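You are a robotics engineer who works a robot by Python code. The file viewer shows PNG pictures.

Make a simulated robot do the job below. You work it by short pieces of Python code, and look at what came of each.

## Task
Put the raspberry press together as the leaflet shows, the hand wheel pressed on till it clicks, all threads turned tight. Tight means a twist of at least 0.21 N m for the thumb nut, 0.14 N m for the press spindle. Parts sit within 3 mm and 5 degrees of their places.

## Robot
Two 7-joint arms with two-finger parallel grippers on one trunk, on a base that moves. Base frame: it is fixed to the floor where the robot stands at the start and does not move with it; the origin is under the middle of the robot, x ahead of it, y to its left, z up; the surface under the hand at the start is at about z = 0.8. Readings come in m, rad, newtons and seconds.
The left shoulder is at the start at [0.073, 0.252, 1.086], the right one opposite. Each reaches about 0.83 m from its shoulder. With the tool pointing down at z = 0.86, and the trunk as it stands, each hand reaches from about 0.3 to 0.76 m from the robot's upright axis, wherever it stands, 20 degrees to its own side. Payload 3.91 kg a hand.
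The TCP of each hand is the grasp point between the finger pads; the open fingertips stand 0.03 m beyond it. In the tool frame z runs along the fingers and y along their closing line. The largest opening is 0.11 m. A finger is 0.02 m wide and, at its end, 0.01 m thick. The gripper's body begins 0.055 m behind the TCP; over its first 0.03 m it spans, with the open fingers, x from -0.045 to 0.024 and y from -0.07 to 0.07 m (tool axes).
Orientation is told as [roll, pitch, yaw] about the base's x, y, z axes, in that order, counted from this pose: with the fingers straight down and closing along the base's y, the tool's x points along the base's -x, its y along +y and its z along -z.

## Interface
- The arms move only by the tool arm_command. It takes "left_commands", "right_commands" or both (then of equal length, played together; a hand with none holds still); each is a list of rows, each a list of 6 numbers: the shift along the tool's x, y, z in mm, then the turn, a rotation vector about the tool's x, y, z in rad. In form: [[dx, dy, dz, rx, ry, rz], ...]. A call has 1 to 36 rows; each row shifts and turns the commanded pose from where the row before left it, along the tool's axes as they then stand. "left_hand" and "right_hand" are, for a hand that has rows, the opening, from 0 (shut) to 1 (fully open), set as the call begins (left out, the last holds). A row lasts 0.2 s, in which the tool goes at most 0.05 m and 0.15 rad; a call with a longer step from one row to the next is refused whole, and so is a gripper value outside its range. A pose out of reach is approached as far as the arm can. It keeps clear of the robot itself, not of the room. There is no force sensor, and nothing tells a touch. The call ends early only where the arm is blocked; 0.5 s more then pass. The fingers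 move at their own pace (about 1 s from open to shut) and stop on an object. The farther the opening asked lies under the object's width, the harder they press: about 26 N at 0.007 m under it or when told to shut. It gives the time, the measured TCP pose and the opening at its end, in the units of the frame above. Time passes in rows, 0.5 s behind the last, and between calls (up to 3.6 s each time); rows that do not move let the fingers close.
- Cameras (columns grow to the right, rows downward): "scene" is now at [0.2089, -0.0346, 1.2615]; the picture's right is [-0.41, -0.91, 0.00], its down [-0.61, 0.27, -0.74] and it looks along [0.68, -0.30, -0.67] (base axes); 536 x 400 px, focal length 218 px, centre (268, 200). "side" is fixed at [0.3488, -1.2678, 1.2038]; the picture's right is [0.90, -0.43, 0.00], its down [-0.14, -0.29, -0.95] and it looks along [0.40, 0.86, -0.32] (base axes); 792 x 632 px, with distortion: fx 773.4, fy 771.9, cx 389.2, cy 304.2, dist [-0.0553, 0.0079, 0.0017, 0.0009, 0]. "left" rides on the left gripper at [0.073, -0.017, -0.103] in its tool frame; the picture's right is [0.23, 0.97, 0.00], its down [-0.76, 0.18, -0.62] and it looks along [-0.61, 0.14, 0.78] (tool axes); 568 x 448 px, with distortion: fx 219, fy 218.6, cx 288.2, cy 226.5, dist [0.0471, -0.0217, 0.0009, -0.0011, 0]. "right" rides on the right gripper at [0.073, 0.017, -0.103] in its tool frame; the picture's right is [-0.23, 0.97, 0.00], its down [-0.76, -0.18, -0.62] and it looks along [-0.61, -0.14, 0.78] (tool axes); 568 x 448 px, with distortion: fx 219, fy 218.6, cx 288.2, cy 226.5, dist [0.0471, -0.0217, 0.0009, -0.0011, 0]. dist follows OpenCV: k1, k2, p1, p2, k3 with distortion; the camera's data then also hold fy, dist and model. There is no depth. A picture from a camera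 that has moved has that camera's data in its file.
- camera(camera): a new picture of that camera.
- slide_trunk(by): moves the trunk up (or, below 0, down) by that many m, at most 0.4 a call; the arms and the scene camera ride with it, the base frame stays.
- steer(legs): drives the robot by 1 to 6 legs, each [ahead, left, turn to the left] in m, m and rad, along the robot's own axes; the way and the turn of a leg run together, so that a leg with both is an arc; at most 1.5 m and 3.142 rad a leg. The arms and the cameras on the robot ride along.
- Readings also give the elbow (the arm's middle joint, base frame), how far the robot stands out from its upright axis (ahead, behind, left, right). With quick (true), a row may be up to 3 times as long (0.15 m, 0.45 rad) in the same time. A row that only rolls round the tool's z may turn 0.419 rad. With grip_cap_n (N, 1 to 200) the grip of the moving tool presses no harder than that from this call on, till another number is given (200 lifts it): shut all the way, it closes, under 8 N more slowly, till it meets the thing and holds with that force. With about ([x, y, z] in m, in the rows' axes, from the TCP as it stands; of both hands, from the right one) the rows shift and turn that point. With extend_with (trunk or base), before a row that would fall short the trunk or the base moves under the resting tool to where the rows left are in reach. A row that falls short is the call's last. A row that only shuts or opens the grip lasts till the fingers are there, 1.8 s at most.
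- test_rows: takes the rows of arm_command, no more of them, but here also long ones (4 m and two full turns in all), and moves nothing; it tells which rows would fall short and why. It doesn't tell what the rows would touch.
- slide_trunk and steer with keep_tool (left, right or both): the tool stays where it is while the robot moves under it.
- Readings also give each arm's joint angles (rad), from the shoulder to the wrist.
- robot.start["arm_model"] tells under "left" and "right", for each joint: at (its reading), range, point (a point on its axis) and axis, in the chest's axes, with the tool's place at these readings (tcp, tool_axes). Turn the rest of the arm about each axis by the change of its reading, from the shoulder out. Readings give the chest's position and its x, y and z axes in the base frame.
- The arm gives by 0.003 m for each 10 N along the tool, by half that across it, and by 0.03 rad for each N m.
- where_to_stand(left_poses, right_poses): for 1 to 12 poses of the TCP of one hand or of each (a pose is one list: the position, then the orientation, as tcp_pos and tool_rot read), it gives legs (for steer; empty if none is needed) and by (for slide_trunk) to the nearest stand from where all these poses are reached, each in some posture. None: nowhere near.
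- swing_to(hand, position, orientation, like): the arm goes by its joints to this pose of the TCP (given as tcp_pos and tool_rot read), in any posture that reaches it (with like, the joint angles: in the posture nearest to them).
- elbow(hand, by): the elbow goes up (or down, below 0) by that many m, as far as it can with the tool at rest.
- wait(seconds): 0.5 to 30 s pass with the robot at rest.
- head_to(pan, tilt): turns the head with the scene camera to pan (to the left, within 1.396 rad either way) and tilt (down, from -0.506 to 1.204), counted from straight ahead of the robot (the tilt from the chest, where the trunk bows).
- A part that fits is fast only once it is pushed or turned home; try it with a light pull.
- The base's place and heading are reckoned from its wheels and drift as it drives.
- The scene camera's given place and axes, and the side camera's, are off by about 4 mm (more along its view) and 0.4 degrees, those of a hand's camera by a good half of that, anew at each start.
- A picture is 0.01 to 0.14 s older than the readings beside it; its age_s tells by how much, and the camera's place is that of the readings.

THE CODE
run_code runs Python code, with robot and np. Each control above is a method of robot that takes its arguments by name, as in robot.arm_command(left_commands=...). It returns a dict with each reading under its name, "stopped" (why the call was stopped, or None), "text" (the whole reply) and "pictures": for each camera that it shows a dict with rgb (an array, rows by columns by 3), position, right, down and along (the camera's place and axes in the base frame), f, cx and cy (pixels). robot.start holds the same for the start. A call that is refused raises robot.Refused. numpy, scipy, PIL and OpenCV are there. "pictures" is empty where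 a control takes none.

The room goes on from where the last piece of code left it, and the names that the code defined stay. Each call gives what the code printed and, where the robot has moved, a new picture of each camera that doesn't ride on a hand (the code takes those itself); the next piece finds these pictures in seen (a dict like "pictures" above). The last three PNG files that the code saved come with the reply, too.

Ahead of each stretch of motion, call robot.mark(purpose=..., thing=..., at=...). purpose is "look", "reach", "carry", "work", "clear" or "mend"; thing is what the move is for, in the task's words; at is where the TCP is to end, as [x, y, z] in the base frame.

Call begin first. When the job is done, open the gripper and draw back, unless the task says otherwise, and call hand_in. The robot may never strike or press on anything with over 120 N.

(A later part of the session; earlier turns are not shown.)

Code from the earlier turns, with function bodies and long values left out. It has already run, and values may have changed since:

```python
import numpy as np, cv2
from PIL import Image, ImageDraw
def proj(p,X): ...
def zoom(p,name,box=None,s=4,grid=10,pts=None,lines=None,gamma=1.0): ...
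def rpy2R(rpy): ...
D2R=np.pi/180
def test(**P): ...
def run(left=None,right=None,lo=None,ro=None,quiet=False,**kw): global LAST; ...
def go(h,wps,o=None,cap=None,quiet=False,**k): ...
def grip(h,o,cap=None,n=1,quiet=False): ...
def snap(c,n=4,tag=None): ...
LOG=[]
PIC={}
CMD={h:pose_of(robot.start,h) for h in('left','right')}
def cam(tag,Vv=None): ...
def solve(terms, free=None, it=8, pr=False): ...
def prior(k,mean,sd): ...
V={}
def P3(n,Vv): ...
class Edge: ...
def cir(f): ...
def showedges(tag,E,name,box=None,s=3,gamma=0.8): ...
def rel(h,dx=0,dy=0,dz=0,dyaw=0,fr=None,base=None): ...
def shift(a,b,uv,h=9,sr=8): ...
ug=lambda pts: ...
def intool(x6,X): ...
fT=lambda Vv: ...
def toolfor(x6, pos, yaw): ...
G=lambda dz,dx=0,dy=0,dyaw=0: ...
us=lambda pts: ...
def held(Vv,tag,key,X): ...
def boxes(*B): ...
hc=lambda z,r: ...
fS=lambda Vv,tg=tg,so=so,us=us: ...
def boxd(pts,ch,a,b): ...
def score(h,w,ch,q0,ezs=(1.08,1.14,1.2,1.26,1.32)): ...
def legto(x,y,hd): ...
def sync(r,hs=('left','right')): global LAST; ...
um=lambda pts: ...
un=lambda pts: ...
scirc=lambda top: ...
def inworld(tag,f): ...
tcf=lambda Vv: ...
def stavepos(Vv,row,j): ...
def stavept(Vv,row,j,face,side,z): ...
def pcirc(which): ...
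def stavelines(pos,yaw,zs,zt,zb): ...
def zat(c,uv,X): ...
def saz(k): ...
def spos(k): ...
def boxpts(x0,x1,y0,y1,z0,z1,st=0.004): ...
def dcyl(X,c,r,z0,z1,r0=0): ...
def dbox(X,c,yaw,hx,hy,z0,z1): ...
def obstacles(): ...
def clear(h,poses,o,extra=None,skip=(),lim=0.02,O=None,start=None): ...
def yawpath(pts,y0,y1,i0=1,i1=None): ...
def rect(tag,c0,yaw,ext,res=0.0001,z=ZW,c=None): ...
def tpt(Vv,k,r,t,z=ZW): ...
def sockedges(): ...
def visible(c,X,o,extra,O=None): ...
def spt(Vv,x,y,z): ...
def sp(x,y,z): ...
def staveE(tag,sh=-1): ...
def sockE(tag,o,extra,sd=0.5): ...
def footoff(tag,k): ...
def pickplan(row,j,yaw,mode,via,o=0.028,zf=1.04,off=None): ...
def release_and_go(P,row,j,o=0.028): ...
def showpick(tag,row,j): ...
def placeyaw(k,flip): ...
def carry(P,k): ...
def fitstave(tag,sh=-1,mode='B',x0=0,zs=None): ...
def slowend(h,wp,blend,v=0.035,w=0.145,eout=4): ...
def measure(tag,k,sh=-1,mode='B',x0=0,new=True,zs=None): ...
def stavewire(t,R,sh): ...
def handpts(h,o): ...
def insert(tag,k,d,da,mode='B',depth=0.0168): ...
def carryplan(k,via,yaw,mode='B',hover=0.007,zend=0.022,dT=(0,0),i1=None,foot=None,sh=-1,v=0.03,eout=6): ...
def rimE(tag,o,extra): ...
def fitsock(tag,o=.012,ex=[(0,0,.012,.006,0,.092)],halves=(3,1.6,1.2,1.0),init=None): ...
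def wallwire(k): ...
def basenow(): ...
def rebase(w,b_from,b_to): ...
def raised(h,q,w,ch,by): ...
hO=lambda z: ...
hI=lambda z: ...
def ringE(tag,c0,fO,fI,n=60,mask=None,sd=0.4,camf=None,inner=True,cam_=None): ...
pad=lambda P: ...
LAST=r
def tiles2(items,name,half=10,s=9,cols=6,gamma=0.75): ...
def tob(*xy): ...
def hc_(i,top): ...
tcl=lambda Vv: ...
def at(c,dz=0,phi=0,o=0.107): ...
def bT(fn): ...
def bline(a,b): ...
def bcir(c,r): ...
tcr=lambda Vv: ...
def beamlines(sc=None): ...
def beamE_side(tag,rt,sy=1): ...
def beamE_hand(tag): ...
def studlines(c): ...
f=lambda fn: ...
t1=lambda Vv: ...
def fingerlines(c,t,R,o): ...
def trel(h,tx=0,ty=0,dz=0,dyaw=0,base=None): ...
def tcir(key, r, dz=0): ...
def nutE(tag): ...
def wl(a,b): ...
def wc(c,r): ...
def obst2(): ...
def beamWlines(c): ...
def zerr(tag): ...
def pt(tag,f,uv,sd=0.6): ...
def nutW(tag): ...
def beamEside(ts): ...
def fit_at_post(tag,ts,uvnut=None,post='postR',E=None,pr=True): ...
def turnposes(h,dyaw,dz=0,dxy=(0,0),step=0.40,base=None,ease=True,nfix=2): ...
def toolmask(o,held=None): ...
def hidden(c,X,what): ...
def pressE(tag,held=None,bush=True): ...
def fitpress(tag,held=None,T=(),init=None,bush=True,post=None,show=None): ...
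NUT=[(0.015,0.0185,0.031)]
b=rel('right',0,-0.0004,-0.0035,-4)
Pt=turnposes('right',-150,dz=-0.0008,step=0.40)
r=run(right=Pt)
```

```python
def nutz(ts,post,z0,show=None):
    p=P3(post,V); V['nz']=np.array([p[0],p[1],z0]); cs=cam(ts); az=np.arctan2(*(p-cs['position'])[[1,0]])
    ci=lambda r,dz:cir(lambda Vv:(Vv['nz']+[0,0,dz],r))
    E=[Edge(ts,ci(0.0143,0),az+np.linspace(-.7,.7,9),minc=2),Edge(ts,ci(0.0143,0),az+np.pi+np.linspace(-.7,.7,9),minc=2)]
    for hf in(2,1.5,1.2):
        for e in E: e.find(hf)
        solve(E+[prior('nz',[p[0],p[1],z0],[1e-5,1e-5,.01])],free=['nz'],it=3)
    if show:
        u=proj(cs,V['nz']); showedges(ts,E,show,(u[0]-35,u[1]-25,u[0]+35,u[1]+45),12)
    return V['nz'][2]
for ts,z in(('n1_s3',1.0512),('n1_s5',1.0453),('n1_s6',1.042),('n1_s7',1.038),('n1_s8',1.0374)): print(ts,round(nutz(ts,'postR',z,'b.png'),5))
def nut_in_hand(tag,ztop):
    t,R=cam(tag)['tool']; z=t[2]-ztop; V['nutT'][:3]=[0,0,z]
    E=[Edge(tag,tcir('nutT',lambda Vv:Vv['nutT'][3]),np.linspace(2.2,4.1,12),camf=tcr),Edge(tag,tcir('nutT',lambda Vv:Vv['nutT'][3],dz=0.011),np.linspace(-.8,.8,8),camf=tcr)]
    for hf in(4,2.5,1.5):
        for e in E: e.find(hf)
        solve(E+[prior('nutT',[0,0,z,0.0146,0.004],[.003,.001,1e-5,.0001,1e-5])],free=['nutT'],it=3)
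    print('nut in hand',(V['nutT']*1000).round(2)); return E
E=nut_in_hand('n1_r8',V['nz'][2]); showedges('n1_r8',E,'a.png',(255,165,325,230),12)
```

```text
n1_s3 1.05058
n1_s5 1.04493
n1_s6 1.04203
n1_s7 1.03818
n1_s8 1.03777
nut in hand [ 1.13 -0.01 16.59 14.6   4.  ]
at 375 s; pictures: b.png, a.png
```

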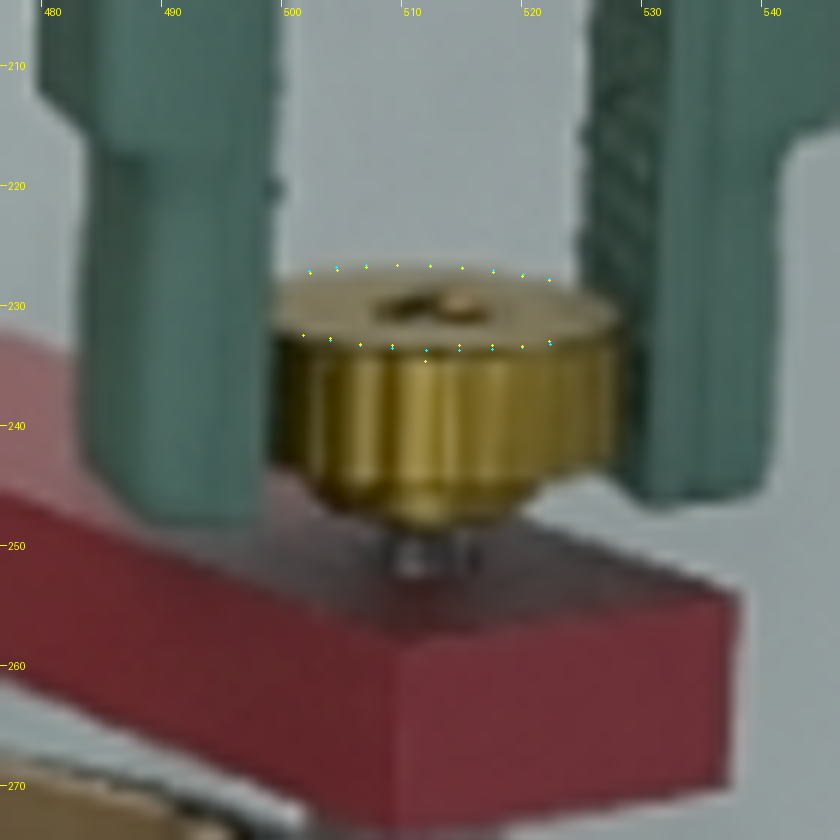

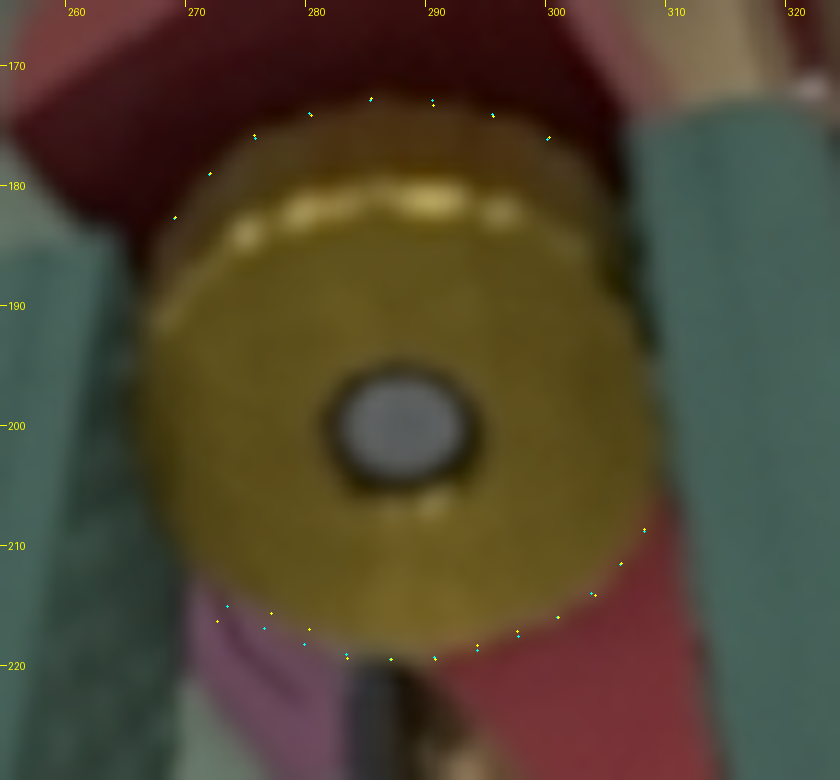

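```python
def stroke(cen,e,yaw1,z1,step=0.41,h='right',nfix=3):
    # turn to yaw1 (deg) about the axis at cen (command frame); e: the part's offset along the tool's x
    Pt=turnposes(h,yaw1-CMD[h][5]/D2R,dz=z1-CMD[h][2],step=step)
    def xy(yaw): return np.array(cen)-(rpy2R([0,0,yaw])@np.array([e,0,0]))[:2]
    d0=CMD[h][:2]-xy(CMD[h][5])
    for i,p in enumerate(Pt): p[:2]=xy(p[5])+d0*max(0,1-(i+1)/nfix)
    return Pt
cenR=np.array([0.7481,-0.6870])
Pt=stroke(cenR,0.0011,-108,CMD['right'][2]-0.001)
r=run(right=Pt)
snap('right',tag='n1_r9');snap('side',tag='n1_s9')
print((zerr('n1_r9')*1000).round(1))
fitpress('n1_r9',NUT,post='postR'); z=nutz('n1_s9','postR',1.037,'b.png'); print(z); E=nut_in_hand('n1_r9',z)
```

```text
right tcp [ 0.7467 -0.6882  1.055 ] rpy [   0.06   -0.11 -108.4 ] err mm [-1.1 -0.2  2.2] mrad [ 1. -2. -7.] open 0.0286 q [ 2.52  0.4  -2.27  1.64  2.13 -1.16  2.87] elb [0.5662, -0.9113, 1.3548]
t 377.5 stopped None base [0.2243, -0.5732, 0.054] chest [0.2542, -0.5698, 1.1992] 0.358
[-0.8  0.2  0.9  0.9 -1.3 -5.6]
n1_r9 pos [ 0.7479 -0.6898  1.054 ] -cmd [ 0.1 -1.8  1.2] rot [ 2.4 -3.9  2. ] sd [0.2 0.2 0.6 1.4 1.4 1.8] rms 0.48
   axis at the tips - target [-0.12 -0.09]
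1.0371248085903517
nut in hand [ 1.06  0.01 16.86 14.54  4.  ]
at 377 s; pictures: scene, side, b.png
```

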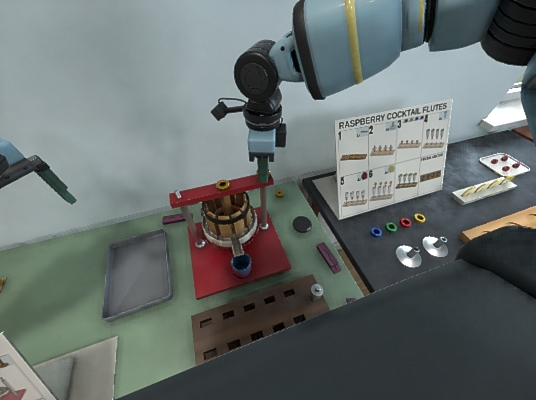

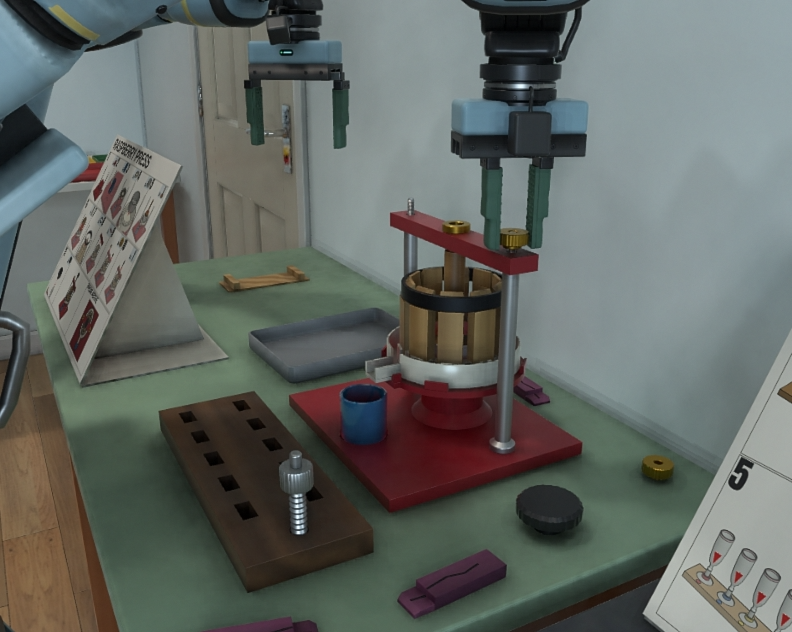

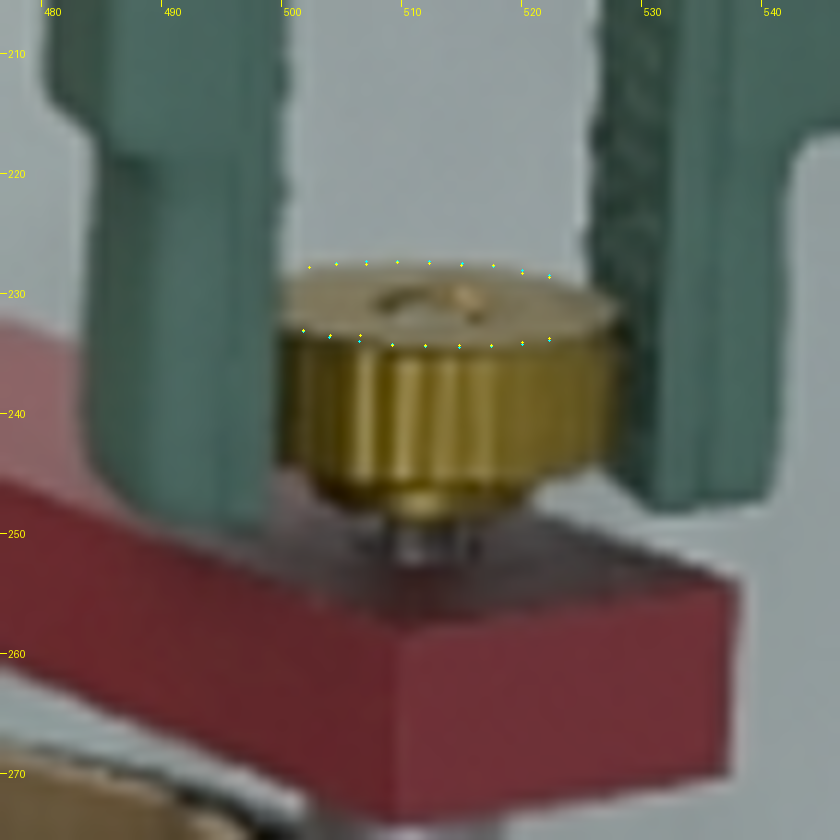

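```python
def back(cen,yaw1,z,o,h='right'):
    Pt=stroke(cen,0,yaw1,z,h=h); return run(**{h:np.r_[[CMD[h]],Pt],('ro' if h=='right' else 'lo'):o},quiet=True)
def forth(cen,yaw1,dz,h='right',cap=None,e=0):
    Pt=stroke(cen,e,yaw1,CMD[h][2]+dz,h=h); kw={} if cap is None else dict(grip_cap_n=cap)
    return run(**{h:np.r_[[CMD[h]],Pt],('ro' if h=='right' else 'lo'):0.0},**kw)
robot.mark(purpose='work',thing='thumb nut',at=[float(cenR[0]),float(cenR[1]),1.054])
t0=LAST['clock']
grip('right',0.04,quiet=True); print(LAST['clock']-t0,LAST['right_opening'])
r=run(right=stroke(cenR,0,225,1.0371+0.0182-0.0003))
snap('right',tag='n1_r10');snap('side',tag='n1_s10')
fitpress('n1_r10',NUT,post='postR'); z=nutz('n1_s10','postR',1.037,'b.png'); print(z); E=nut_in_hand('n1_r10',z)
```

```text
0.5 0.0406
right tcp [ 0.7468 -0.6865  1.0565] rpy [   0.11   -0.11 -134.76] err mm [-1.3  0.5  1.5] mrad [ 2. -2.  4.] open 0.0406 q [ 2.14  0.54 -1.72  1.63  1.75 -1.52 -2.81] elb [0.5893, -0.9512, 1.2557]
t 381.7 stopped None base [0.2243, -0.5732, 0.054] chest [0.2533, -0.57, 1.2032] 0.352
n1_r10 pos [ 0.7493 -0.6889  1.055 ] -cmd [ 1.2 -1.9 -0. ] rot [ 1.4 -3.1  8.7] sd [0.4 0.3 0.6 2.1 1.9 2.1] rms 0.37
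   axis at the tips - target [1.19 0.85]
1.0371310789208932
nut in hand [-0.81 -0.12 17.84 14.55  4.  ]
at 382 s; pictures: scene, side, b.png
```

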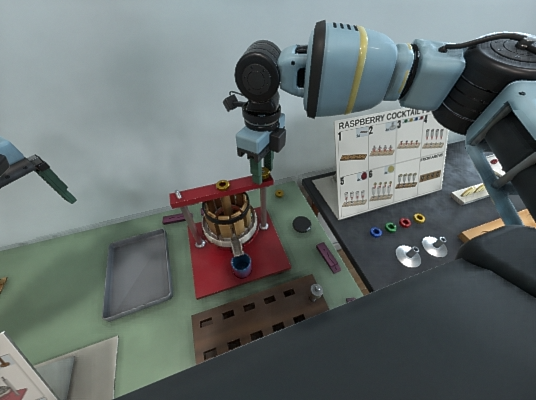

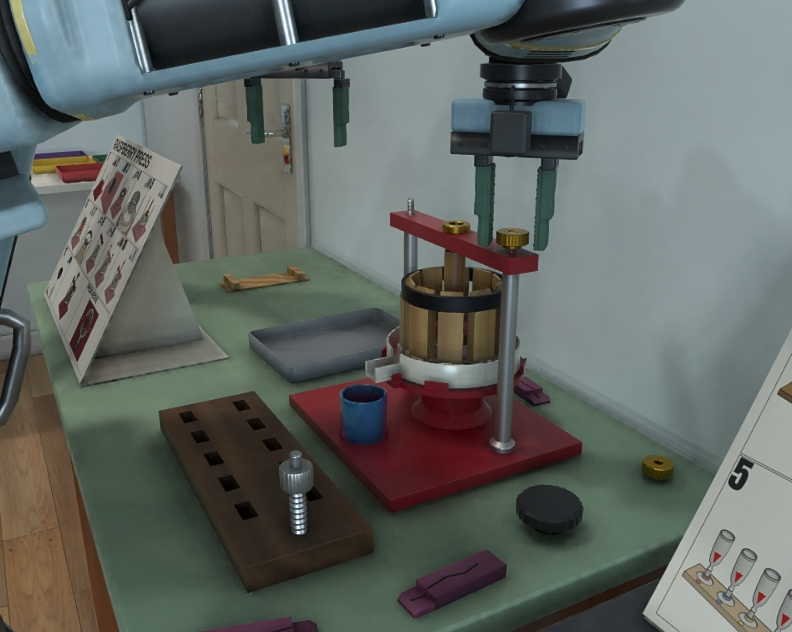

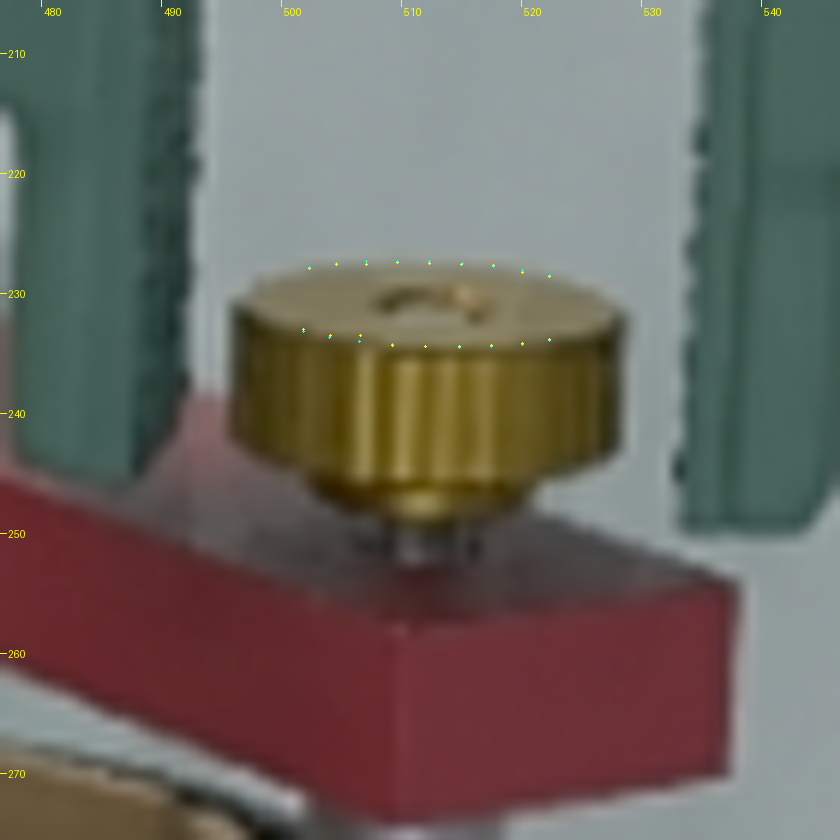

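```python
cenR=np.array([0.7477,-0.6874]); zn=1.03713; k=11
for i in range(3):
    robot.mark(purpose='work',thing='thumb nut',at=[float(cenR[0]),float(cenR[1]),float(zn+0.0168)])
    if i>0:
        grip('right',0.04,quiet=True)
        run(right=stroke(cenR,0,225,zn+0.018),quiet=True)
    grip('right',0.0,quiet=True)
    r=run(right=stroke(cenR,-0.0005 if i==0 else 0,-109,CMD['right'][2]-0.0011))
    tr,ts='n1_r%d'%k,'n1_s%d'%k; k+=1
    snap('right',tag=tr);snap('side',tag=ts)
    fitpress(tr,NUT,post='postR'); z=nutz(ts,'postR',zn-0.0011,'b.png'); print('nut top',round(z,5),'advance',round((zn-z)*1000,2),(zerr(tr)*1000).round(1)); E=nut_in_hand(tr,z)
    adv=zn-z; zn=z
    if adv<0.0008 or r['stopped']: break
```

```text
right tcp [ 0.7468 -0.6857  1.0538] rpy [  -0.17    0.34 -109.21] err mm [-1.1  1.2 -0.1] mrad [-3.  6. -4.] open 0.0284 q [ 2.49  0.4  -2.25  1.63  2.12 -1.16  2.89] elb [0.5696, -0.913, 1.3539]
t 385.8 stopped None base [0.2244, -0.5732, 0.054] chest [0.2532, -0.5703, 1.2019] 0.351
n1_r11 pos [ 0.7479 -0.6882  1.0536] -cmd [ 0.  -1.3 -0.3] rot [-0.7  7.7  5.8] sd [0.3 0.2 0.6 2.2 1.8 2.5] rms 0.71
   axis at the tips - target [-0.12  1.79]
nut top 1.03594 advance 1.19 [-0.5  1.  -0.5 -3.1  7.2 -3.9]
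nut in hand [-1.48 -0.07 17.62 14.54  4.  ]
right tcp [ 0.7476 -0.6862  1.0527] rpy [   0.06    0.06 -109.15] err mm [-0.1  1.2 -0.1] mrad [ 1.  1. -3.] open 0.0282 q [ 2.5   0.41 -2.25  1.64  2.11 -1.17  2.9 ] elb [0.5663, -0.9172, 1.3507]
t 394.2 stopped None base [0.2243, -0.5731, 0.056] chest [0.2536, -0.5694, 1.2001] 0.357
n1_r12 pos [ 0.7484 -0.6888  1.052 ] -cmd [ 0.7 -1.4 -0.8] rot [ 3.2 -1.2  4.2] sd [0.2 0.2 0.5 1.3 1.4 1.8] rms 0.5
   axis at the tips - target [0.44 1.02]
nut top 1.03476 advance 1.18 [ 0.3  1.4 -1.   0.7  1.6 -2.3]
nut in hand [ 0.17 -0.04 17.25 14.55  4.  ]
right tcp [ 0.7473 -0.6866  1.0525] rpy [   0.17    0.11 -109.21] err mm [-0.4  0.8  0.8] mrad [ 3.  2. -4.] open 0.0286 q [ 2.49  0.41 -2.24  1.64  2.1  -1.17  2.9 ] elb [0.5709, -0.9182, 1.3476]
t 402.6 stopped None base [0.2244, -0.5732, 0.054] chest [0.2534, -0.569, 1.2001] 0.356
n1_r13 pos [ 0.7477 -0.689   1.0512] -cmd [-0.  -1.6 -0.4] rot [4.6 4.2 7. ] sd [0.3 0.2 0.6 2.2 1.9 2.6] rms 0.8
   axis at the tips - target [-0.22  0.85]
nut top 1.03354 advance 1.23 [-0.7  1.  -0.2  2.8  2.7 -3.2]
nut in hand [-0.47 -0.07 17.68 14.55  4.  ]
at 403 s; pictures: scene, side, b.png
```

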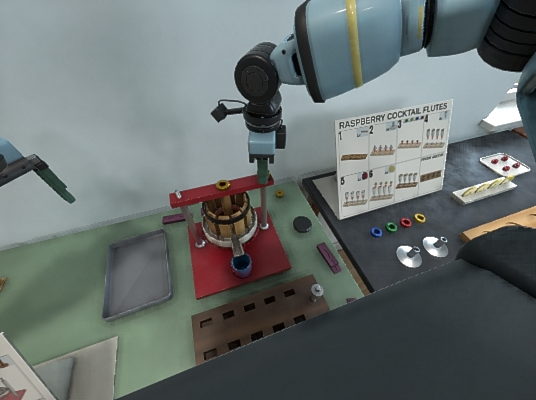

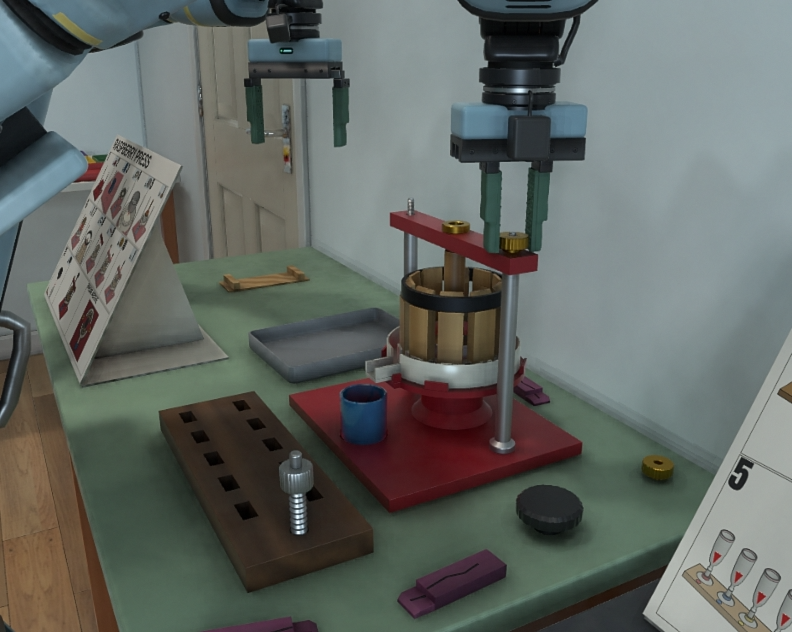

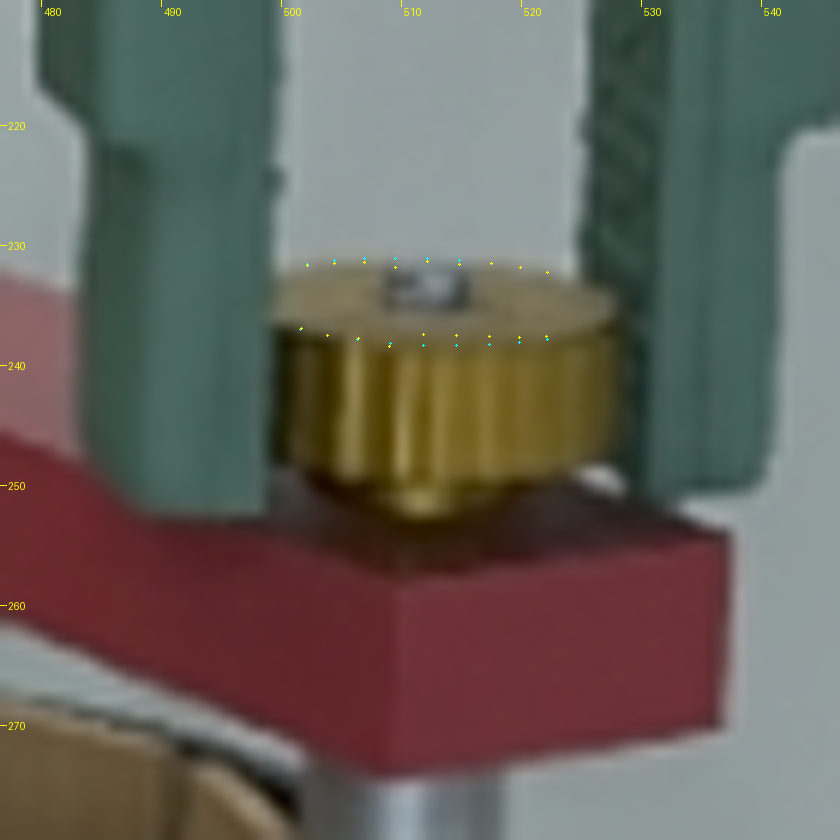

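```python
for uv in[(390,505),(580,445),(503,445),(512,300),(410,245),(520,262),(400,218)]: print(uv,np.round(shift(PIC['bk_side'],PIC['n1_s13'],uv),2),end=' ')
print()
robot.mark(purpose='work',thing='thumb nut',at=[float(cenR[0]),float(cenR[1]),float(zn+0.0172)])
grip('right',0.04,quiet=True)
run(right=stroke(cenR,0,225,zn+0.018),quiet=True)
grip('right',0.0,quiet=True)
snap('right',tag='n1_r14');snap('side',tag='n1_s14'); print((zerr('n1_r14')*1000).round(1),LAST['right_opening'])
r=run(right=stroke(cenR,0,45,CMD['right'][2]-0.0006))
snap('right',tag='n1_r15');snap('side',tag='n1_s15')
fitpress('n1_r15',NUT,post='postR'); z=nutz('n1_s15','postR',zn-0.0006); print('nut top',round(z,5),'advance',round((zn-z)*1000,2),(zerr('n1_r15')*1000).round(1)); zn=z
def strip(tags,box,s,name,gamma=0.7):
    ims=[zoom(PIC[t],None,box,s,0,gamma=gamma) for t in tags]; w,h=ims[0].size; I=Image.new('RGB',(w*len(ims),h))
    for i,m in enumerate(ims): I.paste(m,(i*w,0)); ImageDraw.Draw(I).text((i*w+4,4),tags[i],fill=(255,255,0))
    I.save(name)
strip(['n1_s14','n1_s15'],(485,220,545,275),11,'a.png'); strip(['n1_r14','n1_r15'],(258,165,320,228),10,'b.png')
```

```text
Traceback (most recent call last):
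  File "code194", line 2, in <module>
    for uv in[(390,505),(580,445),(503,445),(512,300),(410,245),(520,262),(400,218)]: print(uv,np.round(shift(PIC['bk_side'],PIC['n1_s13'],uv),2),end=' ')
                                                                                                        ~~~~~^^^^^^^^^^^^^^^^^^^^^^^^^^^^^^^^^
  File "code37", line 8, in shift
    A_=g(a)[y-h:y+h+1,x-h:x+h+1]; B_=g(b)[y-h-sr:y+h+sr+1,x-h-sr:x+h+sr+1]
       ~^^^
  File "code37", line 7, in <lambda>
    x,y=int(round(uv[0])),int(round(uv[1])); g=lambda im:cv2.GaussianBlur(cv2.cvtColor(im,cv2.COLOR_RGB2GRAY).astype(np.float32),(0,0),0.7)
                                                                          ~~~~~~~~~~~~^^^^^^^^^^^^^^^^^^^^^^^
cv2.error: OpenCV(4.12.0) :-1: error: (-5:Bad argument) in function 'cvtColor'
> Overload resolution failed:
>  - src is not a numpy array, neither a scalar
>  - Expected Ptr<cv::UMat> for argument 'src'
at 403 s; pictures: none, as the robot has not moved
```

```python
for uv in[(390,500),(578,445),(503,445),(512,300),(410,245),(400,218)]: print(uv,shift(PIC['bk_side']['rgb'],PIC['n1_s13']['rgb'],uv))
def strip(tags,box,s,name,gamma=0.7):
    ims=[zoom(PIC[t],None,box,s,0,gamma=gamma) for t in tags]; w,h=ims[0].size; I=Image.new('RGB',(w*len(ims),h))
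    for i,m in enumerate(ims): I.paste(m,(i*w,0)); ImageDraw.Draw(I).text((i*w+4,4),tags[i],fill=(255,255,0))
    I.save(name)
robot.mark(purpose='work',thing='thumb nut',at=[float(cenR[0]),float(cenR[1]),float(zn+0.0172)])
grip('right',0.04,quiet=True)
run(right=stroke(cenR,0,225,zn+0.018),quiet=True)
grip('right',0.0,quiet=True)
snap('right',tag='n1_r14');snap('side',tag='n1_s14'); print((zerr('n1_r14')*1000).round(1),LAST['right_opening'])
r=run(right=stroke(cenR,0,45,CMD['right'][2]-0.0006))
snap('right',tag='n1_r15');snap('side',tag='n1_s15')
fitpress('n1_r15',NUT,post='postR'); z=nutz('n1_s15','postR',zn-0.0006); print('nut top',round(z,5),'advance',round((zn-z)*1000,2),(zerr('n1_r15')*1000).round(1)); zn=z
strip(['n1_s14','n1_s15'],(485,220,545,275),11,'a.png'); strip(['n1_r14','n1_r15'],(258,165,320,228),10,'b.png')
```

```text
(390, 500) (array([0.0467, 0.299 ]), 0.9804813861846924)
(578, 445) (array([-0.0459, -0.0861]), 0.9903296828269958)
(503, 445) (array([0.0411, 0.0749]), 0.9988209009170532)
(512, 300) (array([-0.0442,  0.6449]), 0.999678373336792)
(410, 245) (array([0.0391, 0.0879]), 0.9968178868293762)
(400, 218) (array([ 0.0651, -0.0113]), 0.9981780648231506)
STOPPED stopped in row 10 (right hand): the arm was blocked; the commanded pose is now the measured one
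clock: 405.4
left_tcp_pos: [0.6804, -0.2913, 1.1068]
left_tool_rot: [0.005, 0.001, 0.785]
left_opening: 0.1076
left_joint angles: [2.18, 0.878, -1.587, 1.841, -1.365, 1.703, -1.435]
left_elbow: [0.4749, -0.0698, 1.2526]
right_tcp_pos: [0.7472, -0.6885, 1.0508]
right_tool_rot: [0.003, 0.004, 0.876]
right_opening: 0.0407
right_joint angles: [2.279, 0.517, -1.923, 1.634, 1.873, -1.391, 0.216]
right_elbow: [0.584, -0.9417, 1.2867]
right joints allow a turn about the tool's z of: [2.967, -3.142]
trunk travel left (down, up): [-0.451, 0.063]
robot x, y, heading: [0.2243, -0.5732, 0.054]
stands out: [0.571, 0.28, 0.556, 0.467]
chest position: [0.254, -0.5699, 1.2014]
chest axes: [[0.9355, 0.053, -0.3494], [-0.0566, 0.9984, 0.0], [0.3489, 0.0197, 0.937]]
head pan, tilt: [-0.351, 0.85]
stopped in row 10 (right hand): the arm was blocked; the commanded pose is now the measured one
[   -0.     -0.6    -1.5     2.2     4.6 -3051. ] 0.0293
right tcp [ 0.7477 -0.6866  1.0514] rpy [  -0.17    0.06 -127.6 ] err mm [0.  0.8 0.5] mrad [   -3.     1. -3012.] open 0.0292 q [ 2.68  0.22 -2.56  1.63  2.45 -0.96  3.02] elb [0.5472, -0.8614, 1.3992]
t 408.8 stopped None base [0.2243, -0.5732, 0.054] chest [0.2542, -0.57, 1.1989] 0.361
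n1_r15 pos [ 0.749  -0.6887  1.0508] -cmd [ 1.3 -1.3 -0.1] rot [   -2.8     0.3 -3003.4] sd [0.4 0.3 0.6 2.2 2.  2.5] rms 0.65
   axis at the tips - target [0.9  1.14]
nut top 1.03299 advance 0.55 [    0.8     1.6    -0.2    -3.      2.2 -3011.7]
at 409 s; pictures: scene, side, a.png, b.png
```

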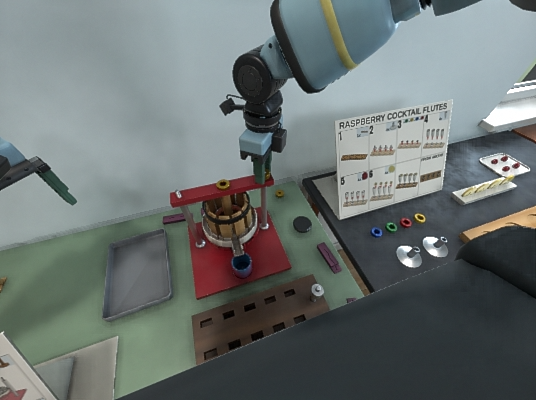

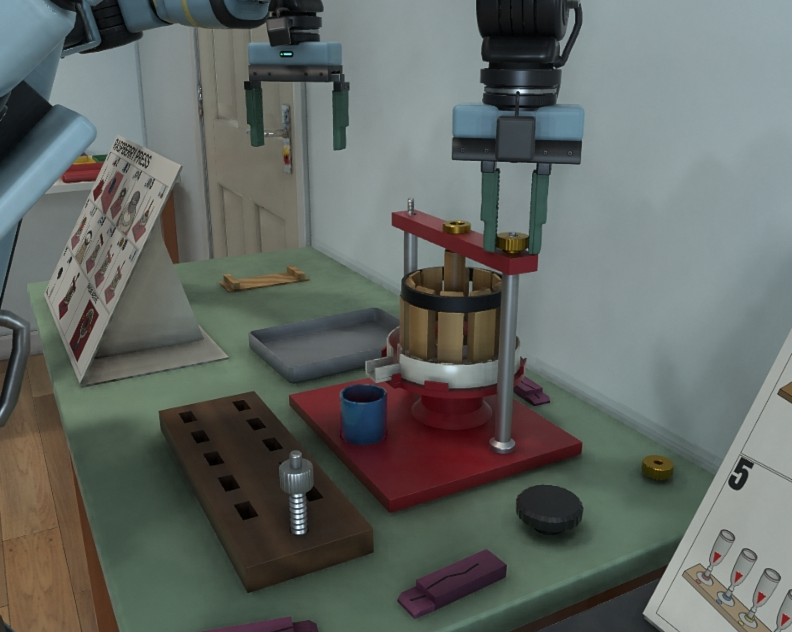

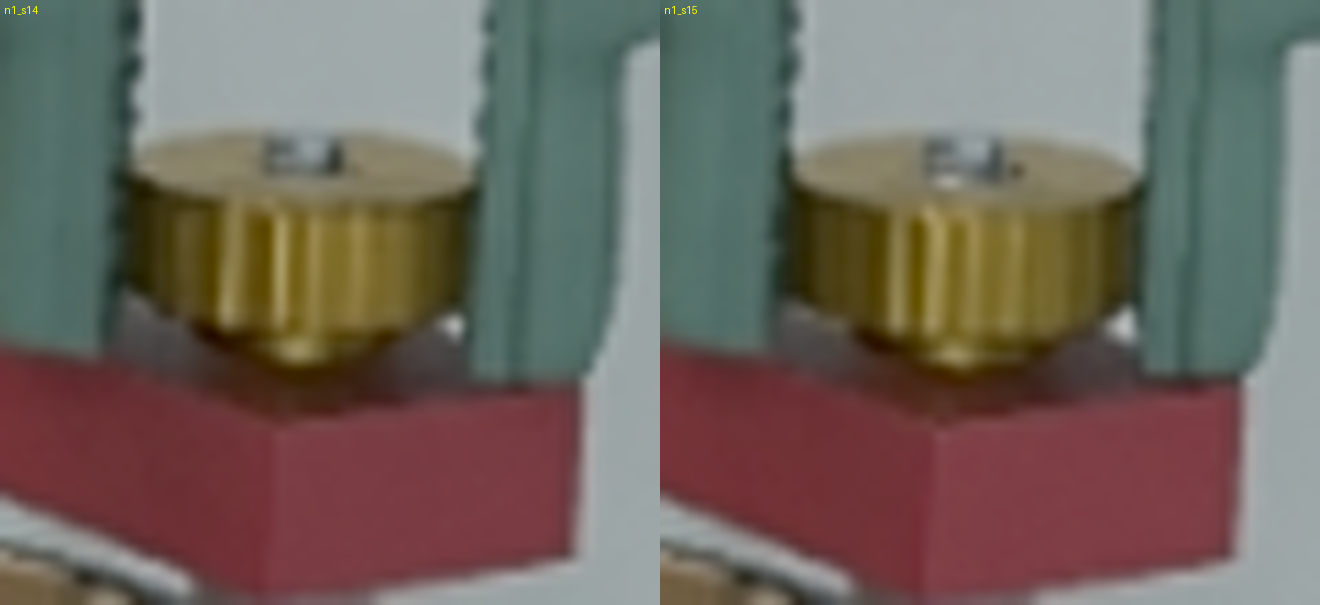

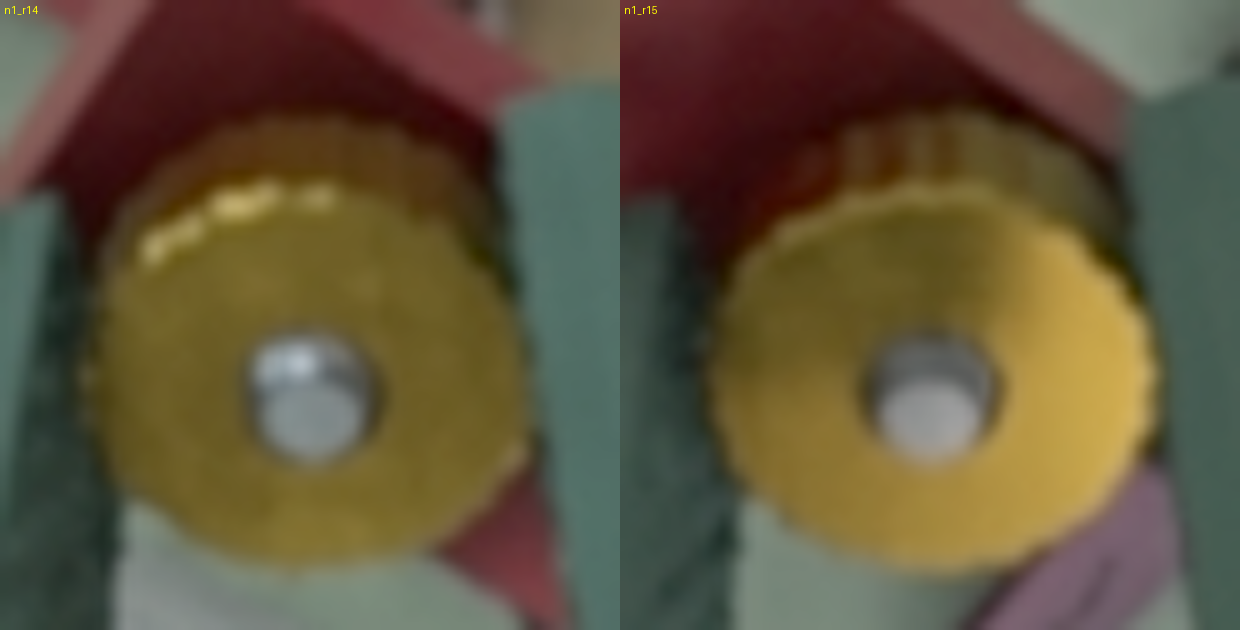

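```python
print(LAST['text'])
for t in('n1_s13','n1_s14','n1_s15'):
    print(t,[ (uv,shift(PIC['bk_side']['rgb'],PIC[t]['rgb'],uv)[0].round(2).tolist()) for uv in[(390,500),(578,445),(293,400),(503,445),(412,205),(395,218),(450,300),(363,410),(380,370)]])
strip(['n1_s2','n1_s15'],(380,185,550,290),4,'a.png')
strip(['n1_s13','n1_s14','n1_s15'],(385,190,480,260),5,'b.png')
for cm,r_ in LOG[-5:]: print(r_['clock'],r_['right_tcp_pos'],r_['right_tool_rot'],r_['chest position'],r_['right_opening'],cm['right'].round(4))
```

```text
clock: 408.8
left_tcp_pos: [0.6794, -0.2899, 1.1057]
left_tool_rot: [0.005, 0.002, 0.788]
left_opening: 0.1076
left_joint angles: [2.178, 0.88, -1.58, 1.843, -1.367, 1.709, -1.435]
left_elbow: [0.4732, -0.0675, 1.2495]
right_tcp_pos: [0.7477, -0.6866, 1.0514]
right_tool_rot: [-0.003, 0.001, -2.227]
right_opening: 0.0292
right_joint angles: [2.679, 0.22, -2.557, 1.632, 2.449, -0.965, 3.016]
right_elbow: [0.5472, -0.8614, 1.3992]
right joints allow a turn about the tool's z of: [0.0, -6.283]
trunk travel left (down, up): [-0.451, 0.063]
robot x, y, heading: [0.2243, -0.5732, 0.054]
stands out: [0.602, 0.28, 0.556, 0.38]
chest position: [0.2542, -0.57, 1.1989]
chest axes: [[0.9342, 0.053, -0.3528], [-0.0566, 0.9984, 0.0], [0.3523, 0.02, 0.9357]]
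head pan, tilt: [-0.351, 0.85]
n1_s13 [((390, 500), [0.05, 0.3]), ((578, 445), [-0.05, -0.09]), ((293, 400), [0.01, -0.03]), ((503, 445), [0.04, 0.07]), ((412, 205), [0.1, 0.01]), ((395, 218), [-0.05, 0.03]), ((450, 300), [0.2, 0.09]), ((363, 410), [0.17, -0.2]), ((380, 370), [0.03, 0.01])]
n1_s14 [((390, 500), [-0.19, 0.38]), ((578, 445), [-0.03, -0.09]), ((293, 400), [0.02, -0.04]), ((503, 445), [-0.07, 0.08]), ((412, 205), [0.11, 0.01]), ((395, 218), [-0.04, 0.02]), ((450, 300), [0.07, 0.12]), ((363, 410), [0.13, -0.13]), ((380, 370), [-0.01, -0.08])]
n1_s15 [((390, 500), [-0.01, 0.11]), ((578, 445), [-0.04, -0.12]), ((293, 400), [-0.01, -0.02]), ((503, 445), [0.26, 0.02]), ((412, 205), [0.13, -0.16]), ((395, 218), [1.87, -0.08]), ((450, 300), [0.29, 0.1]), ((363, 410), [0.11, -0.17]), ((380, 370), [0.06, 0.02])]
402.6 [0.7473, -0.6866, 1.0525] [0.003, 0.002, -1.906] [0.2534, -0.569, 1.2001] 0.0286 [ 0.7477 -0.6874  1.0517  0.0002 -0.0001 -1.9024]
403.1 [0.7463, -0.6898, 1.0516] [0.002, 0.002, -1.908] [0.2539, -0.5701, 1.2018] 0.0407 [ 0.7477 -0.6874  1.0517  0.0002 -0.0001 -1.9024]
405.4 [0.7472, -0.6885, 1.0508] [0.003, 0.004, 0.876] [0.254, -0.5699, 1.2014] 0.0407 [ 0.7477 -0.6874  1.0515  0.0002 -0.0001  3.927 ]
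406.3 [0.7474, -0.6886, 1.0509] [0.001, 0.004, 0.876] [0.2541, -0.5699, 1.2014] 0.0293 [ 0.7477 -0.6874  1.0515  0.0002 -0.0001  3.927 ]
408.8 [0.7477, -0.6866, 1.0514] [-0.003, 0.001, -2.227] [0.2542, -0.57, 1.1989] 0.0292 [ 0.7477 -0.6874  1.0509  0.0002 -0.0001  0.7854]
at 409 s; pictures: a.png, b.png
```

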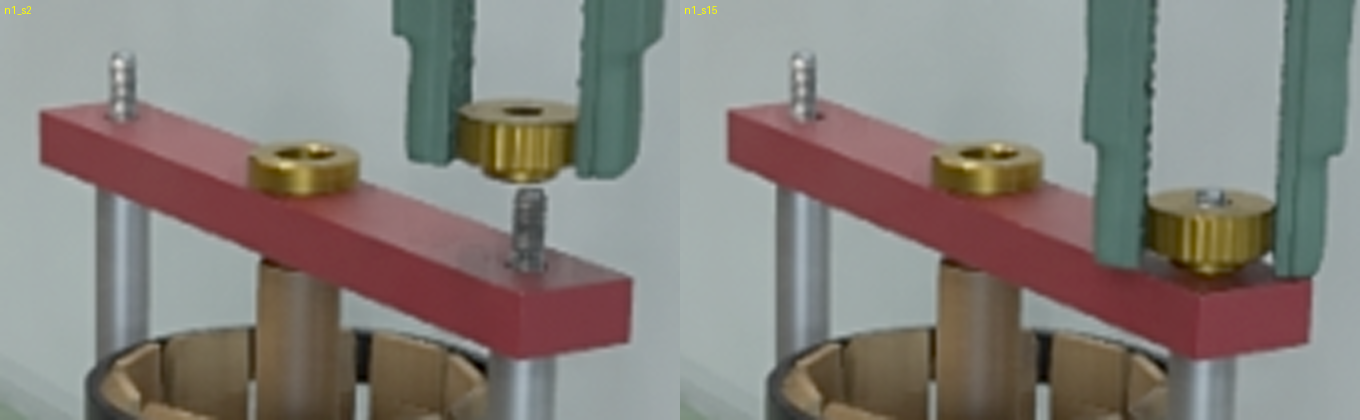

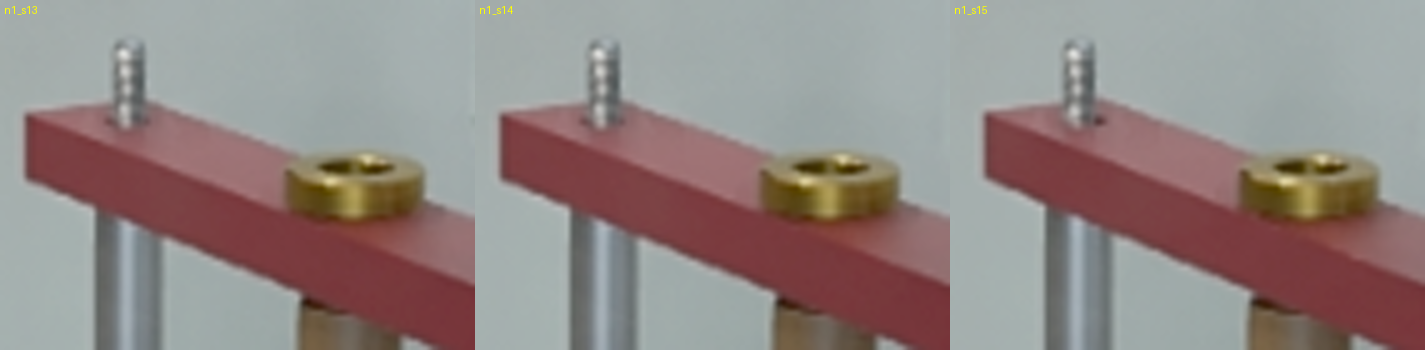

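```python
CMD['right']=np.array([0.7472,-0.6885,1.0498,0.002,0.004,-129.8*D2R])
def stroke(cen,e,yaw1,z1,step=0.41,h='right',nfix=3,zfirst=False):
    Pt=turnposes(h,yaw1-CMD[h][5]/D2R,dz=z1-CMD[h][2],step=step)
    def xy(yaw): return np.array(cen)-(rpy2R([0,0,yaw])@np.array([e,0,0]))[:2]
    d0=CMD[h][:2]-xy(CMD[h][5])
    for i,p in enumerate(Pt):
        f=max(0,1-(i+1)/min(nfix,len(Pt))); p[:2]=xy(p[5])+d0*f; p[3:5]=CMD[h][3:5]*f
        if zfirst: p[2]=z1+(CMD[h][2]-z1)*max(0,1-(i+1)/1.0)
    return Pt
robot.mark(purpose='work',thing='thumb nut',at=[float(cenR[0]),float(cenR[1]),1.0535])
grip('right',0.04,quiet=True)
r=run(right=stroke(cenR,0,75,1.0538,step=0.36,zfirst=True))
assert not r['stopped']
snap('right',tag='n1_r16');snap('side',tag='n1_s16')
V['beamW'][:3]=[0.7442,-0.5955,0.0481+np.pi/2-0.008]
fitpress('n1_r16',NUT,post='postR'); print(nutz('n1_s16','postR',zn)); E=nut_in_hand('n1_r16',V['nz'][2]); print((zerr('n1_r16')*1000).round(1))
strip(['n1_s15','n1_s16'],(485,220,545,275),11,'a.png')
```

```text
Traceback (most recent call last):
  File "code197", line 13, in <module>
    r=run(right=stroke(cenR,0,75,1.0538,step=0.36,zfirst=True))
Refused: row 1 steps farther than a row can; nothing moved
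at 409 s; pictures: scene, side
```

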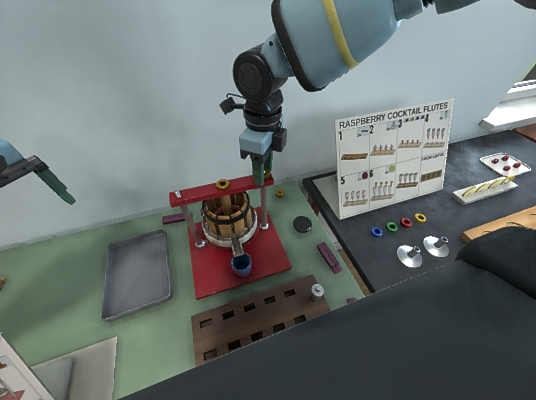

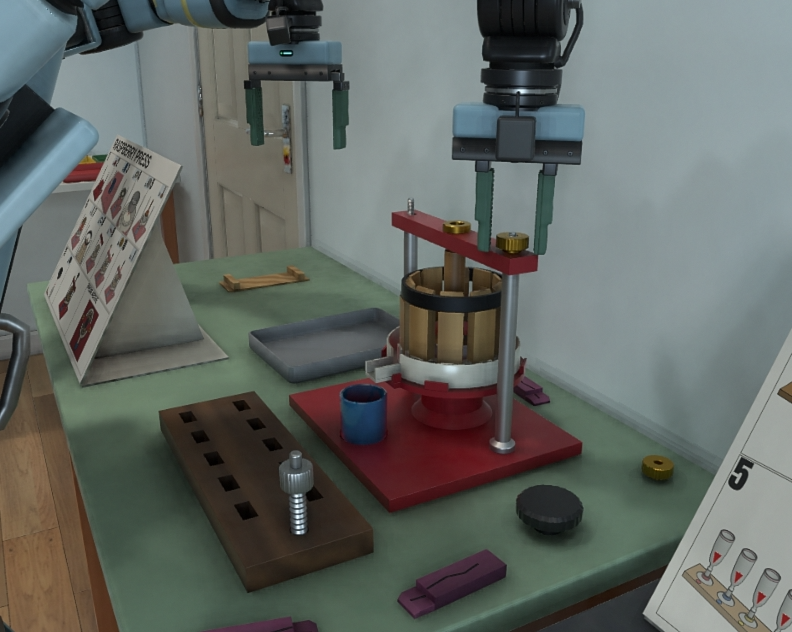

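```python
def retstroke(cen,yaw1,z1,step=0.40,h='right'):
    p0=CMD[h].copy(); p1=np.r_[cen,z1,0,0,p0[5]+np.sign(yaw1*D2R-p0[5])*0.12]
    return np.r_[[p1],turnposes(h,yaw1-p1[5]/D2R,step=step,base=p1)]
r=run(right=retstroke(cenR,75,1.0538))
assert not r['stopped']
snap('right',tag='n1_r16');snap('side',tag='n1_s16')
V['beamW'][:3]=[0.7442,-0.5955,0.0481+np.pi/2-0.008]
fitpress('n1_r16',NUT,post='postR'); print(nutz('n1_s16','postR',zn)); E=nut_in_hand('n1_r16',V['nz'][2]); print((zerr('n1_r16')*1000).round(1))
strip(['n1_s15','n1_s16'],(485,220,545,275),11,'a.png')
```

```text
right tcp [ 0.7467 -0.6875  1.0542] rpy [ 0.74  0.23 77.23] err mm [-1.  -0.1  0.4] mrad [13.  4. 39.] open 0.0402 q [ 2.28  0.52 -1.9   1.62  1.88 -1.41 -0.26] elb [0.5833, -0.9427, 1.2843]
t 412.0 stopped None base [0.2243, -0.5732, 0.054] chest [0.255, -0.5701, 1.1982] 0.362
n1_r16 pos [ 0.7481 -0.6896  1.0538] -cmd [ 0.4 -2.2 -0. ] rot [ 8.9  1.9 42.9] sd [0.3 0.3 0.8 1.7 1.7 2.5] rms 0.63
   axis at the tips - target [-0.16  0.26]
1.033036465599706
nut in hand [-0.17  0.65 20.73 14.58  4.  ]
[-1.   0.4 -0.4 12.1  4.  39. ]
at 412 s; pictures: scene, side, a.png
```

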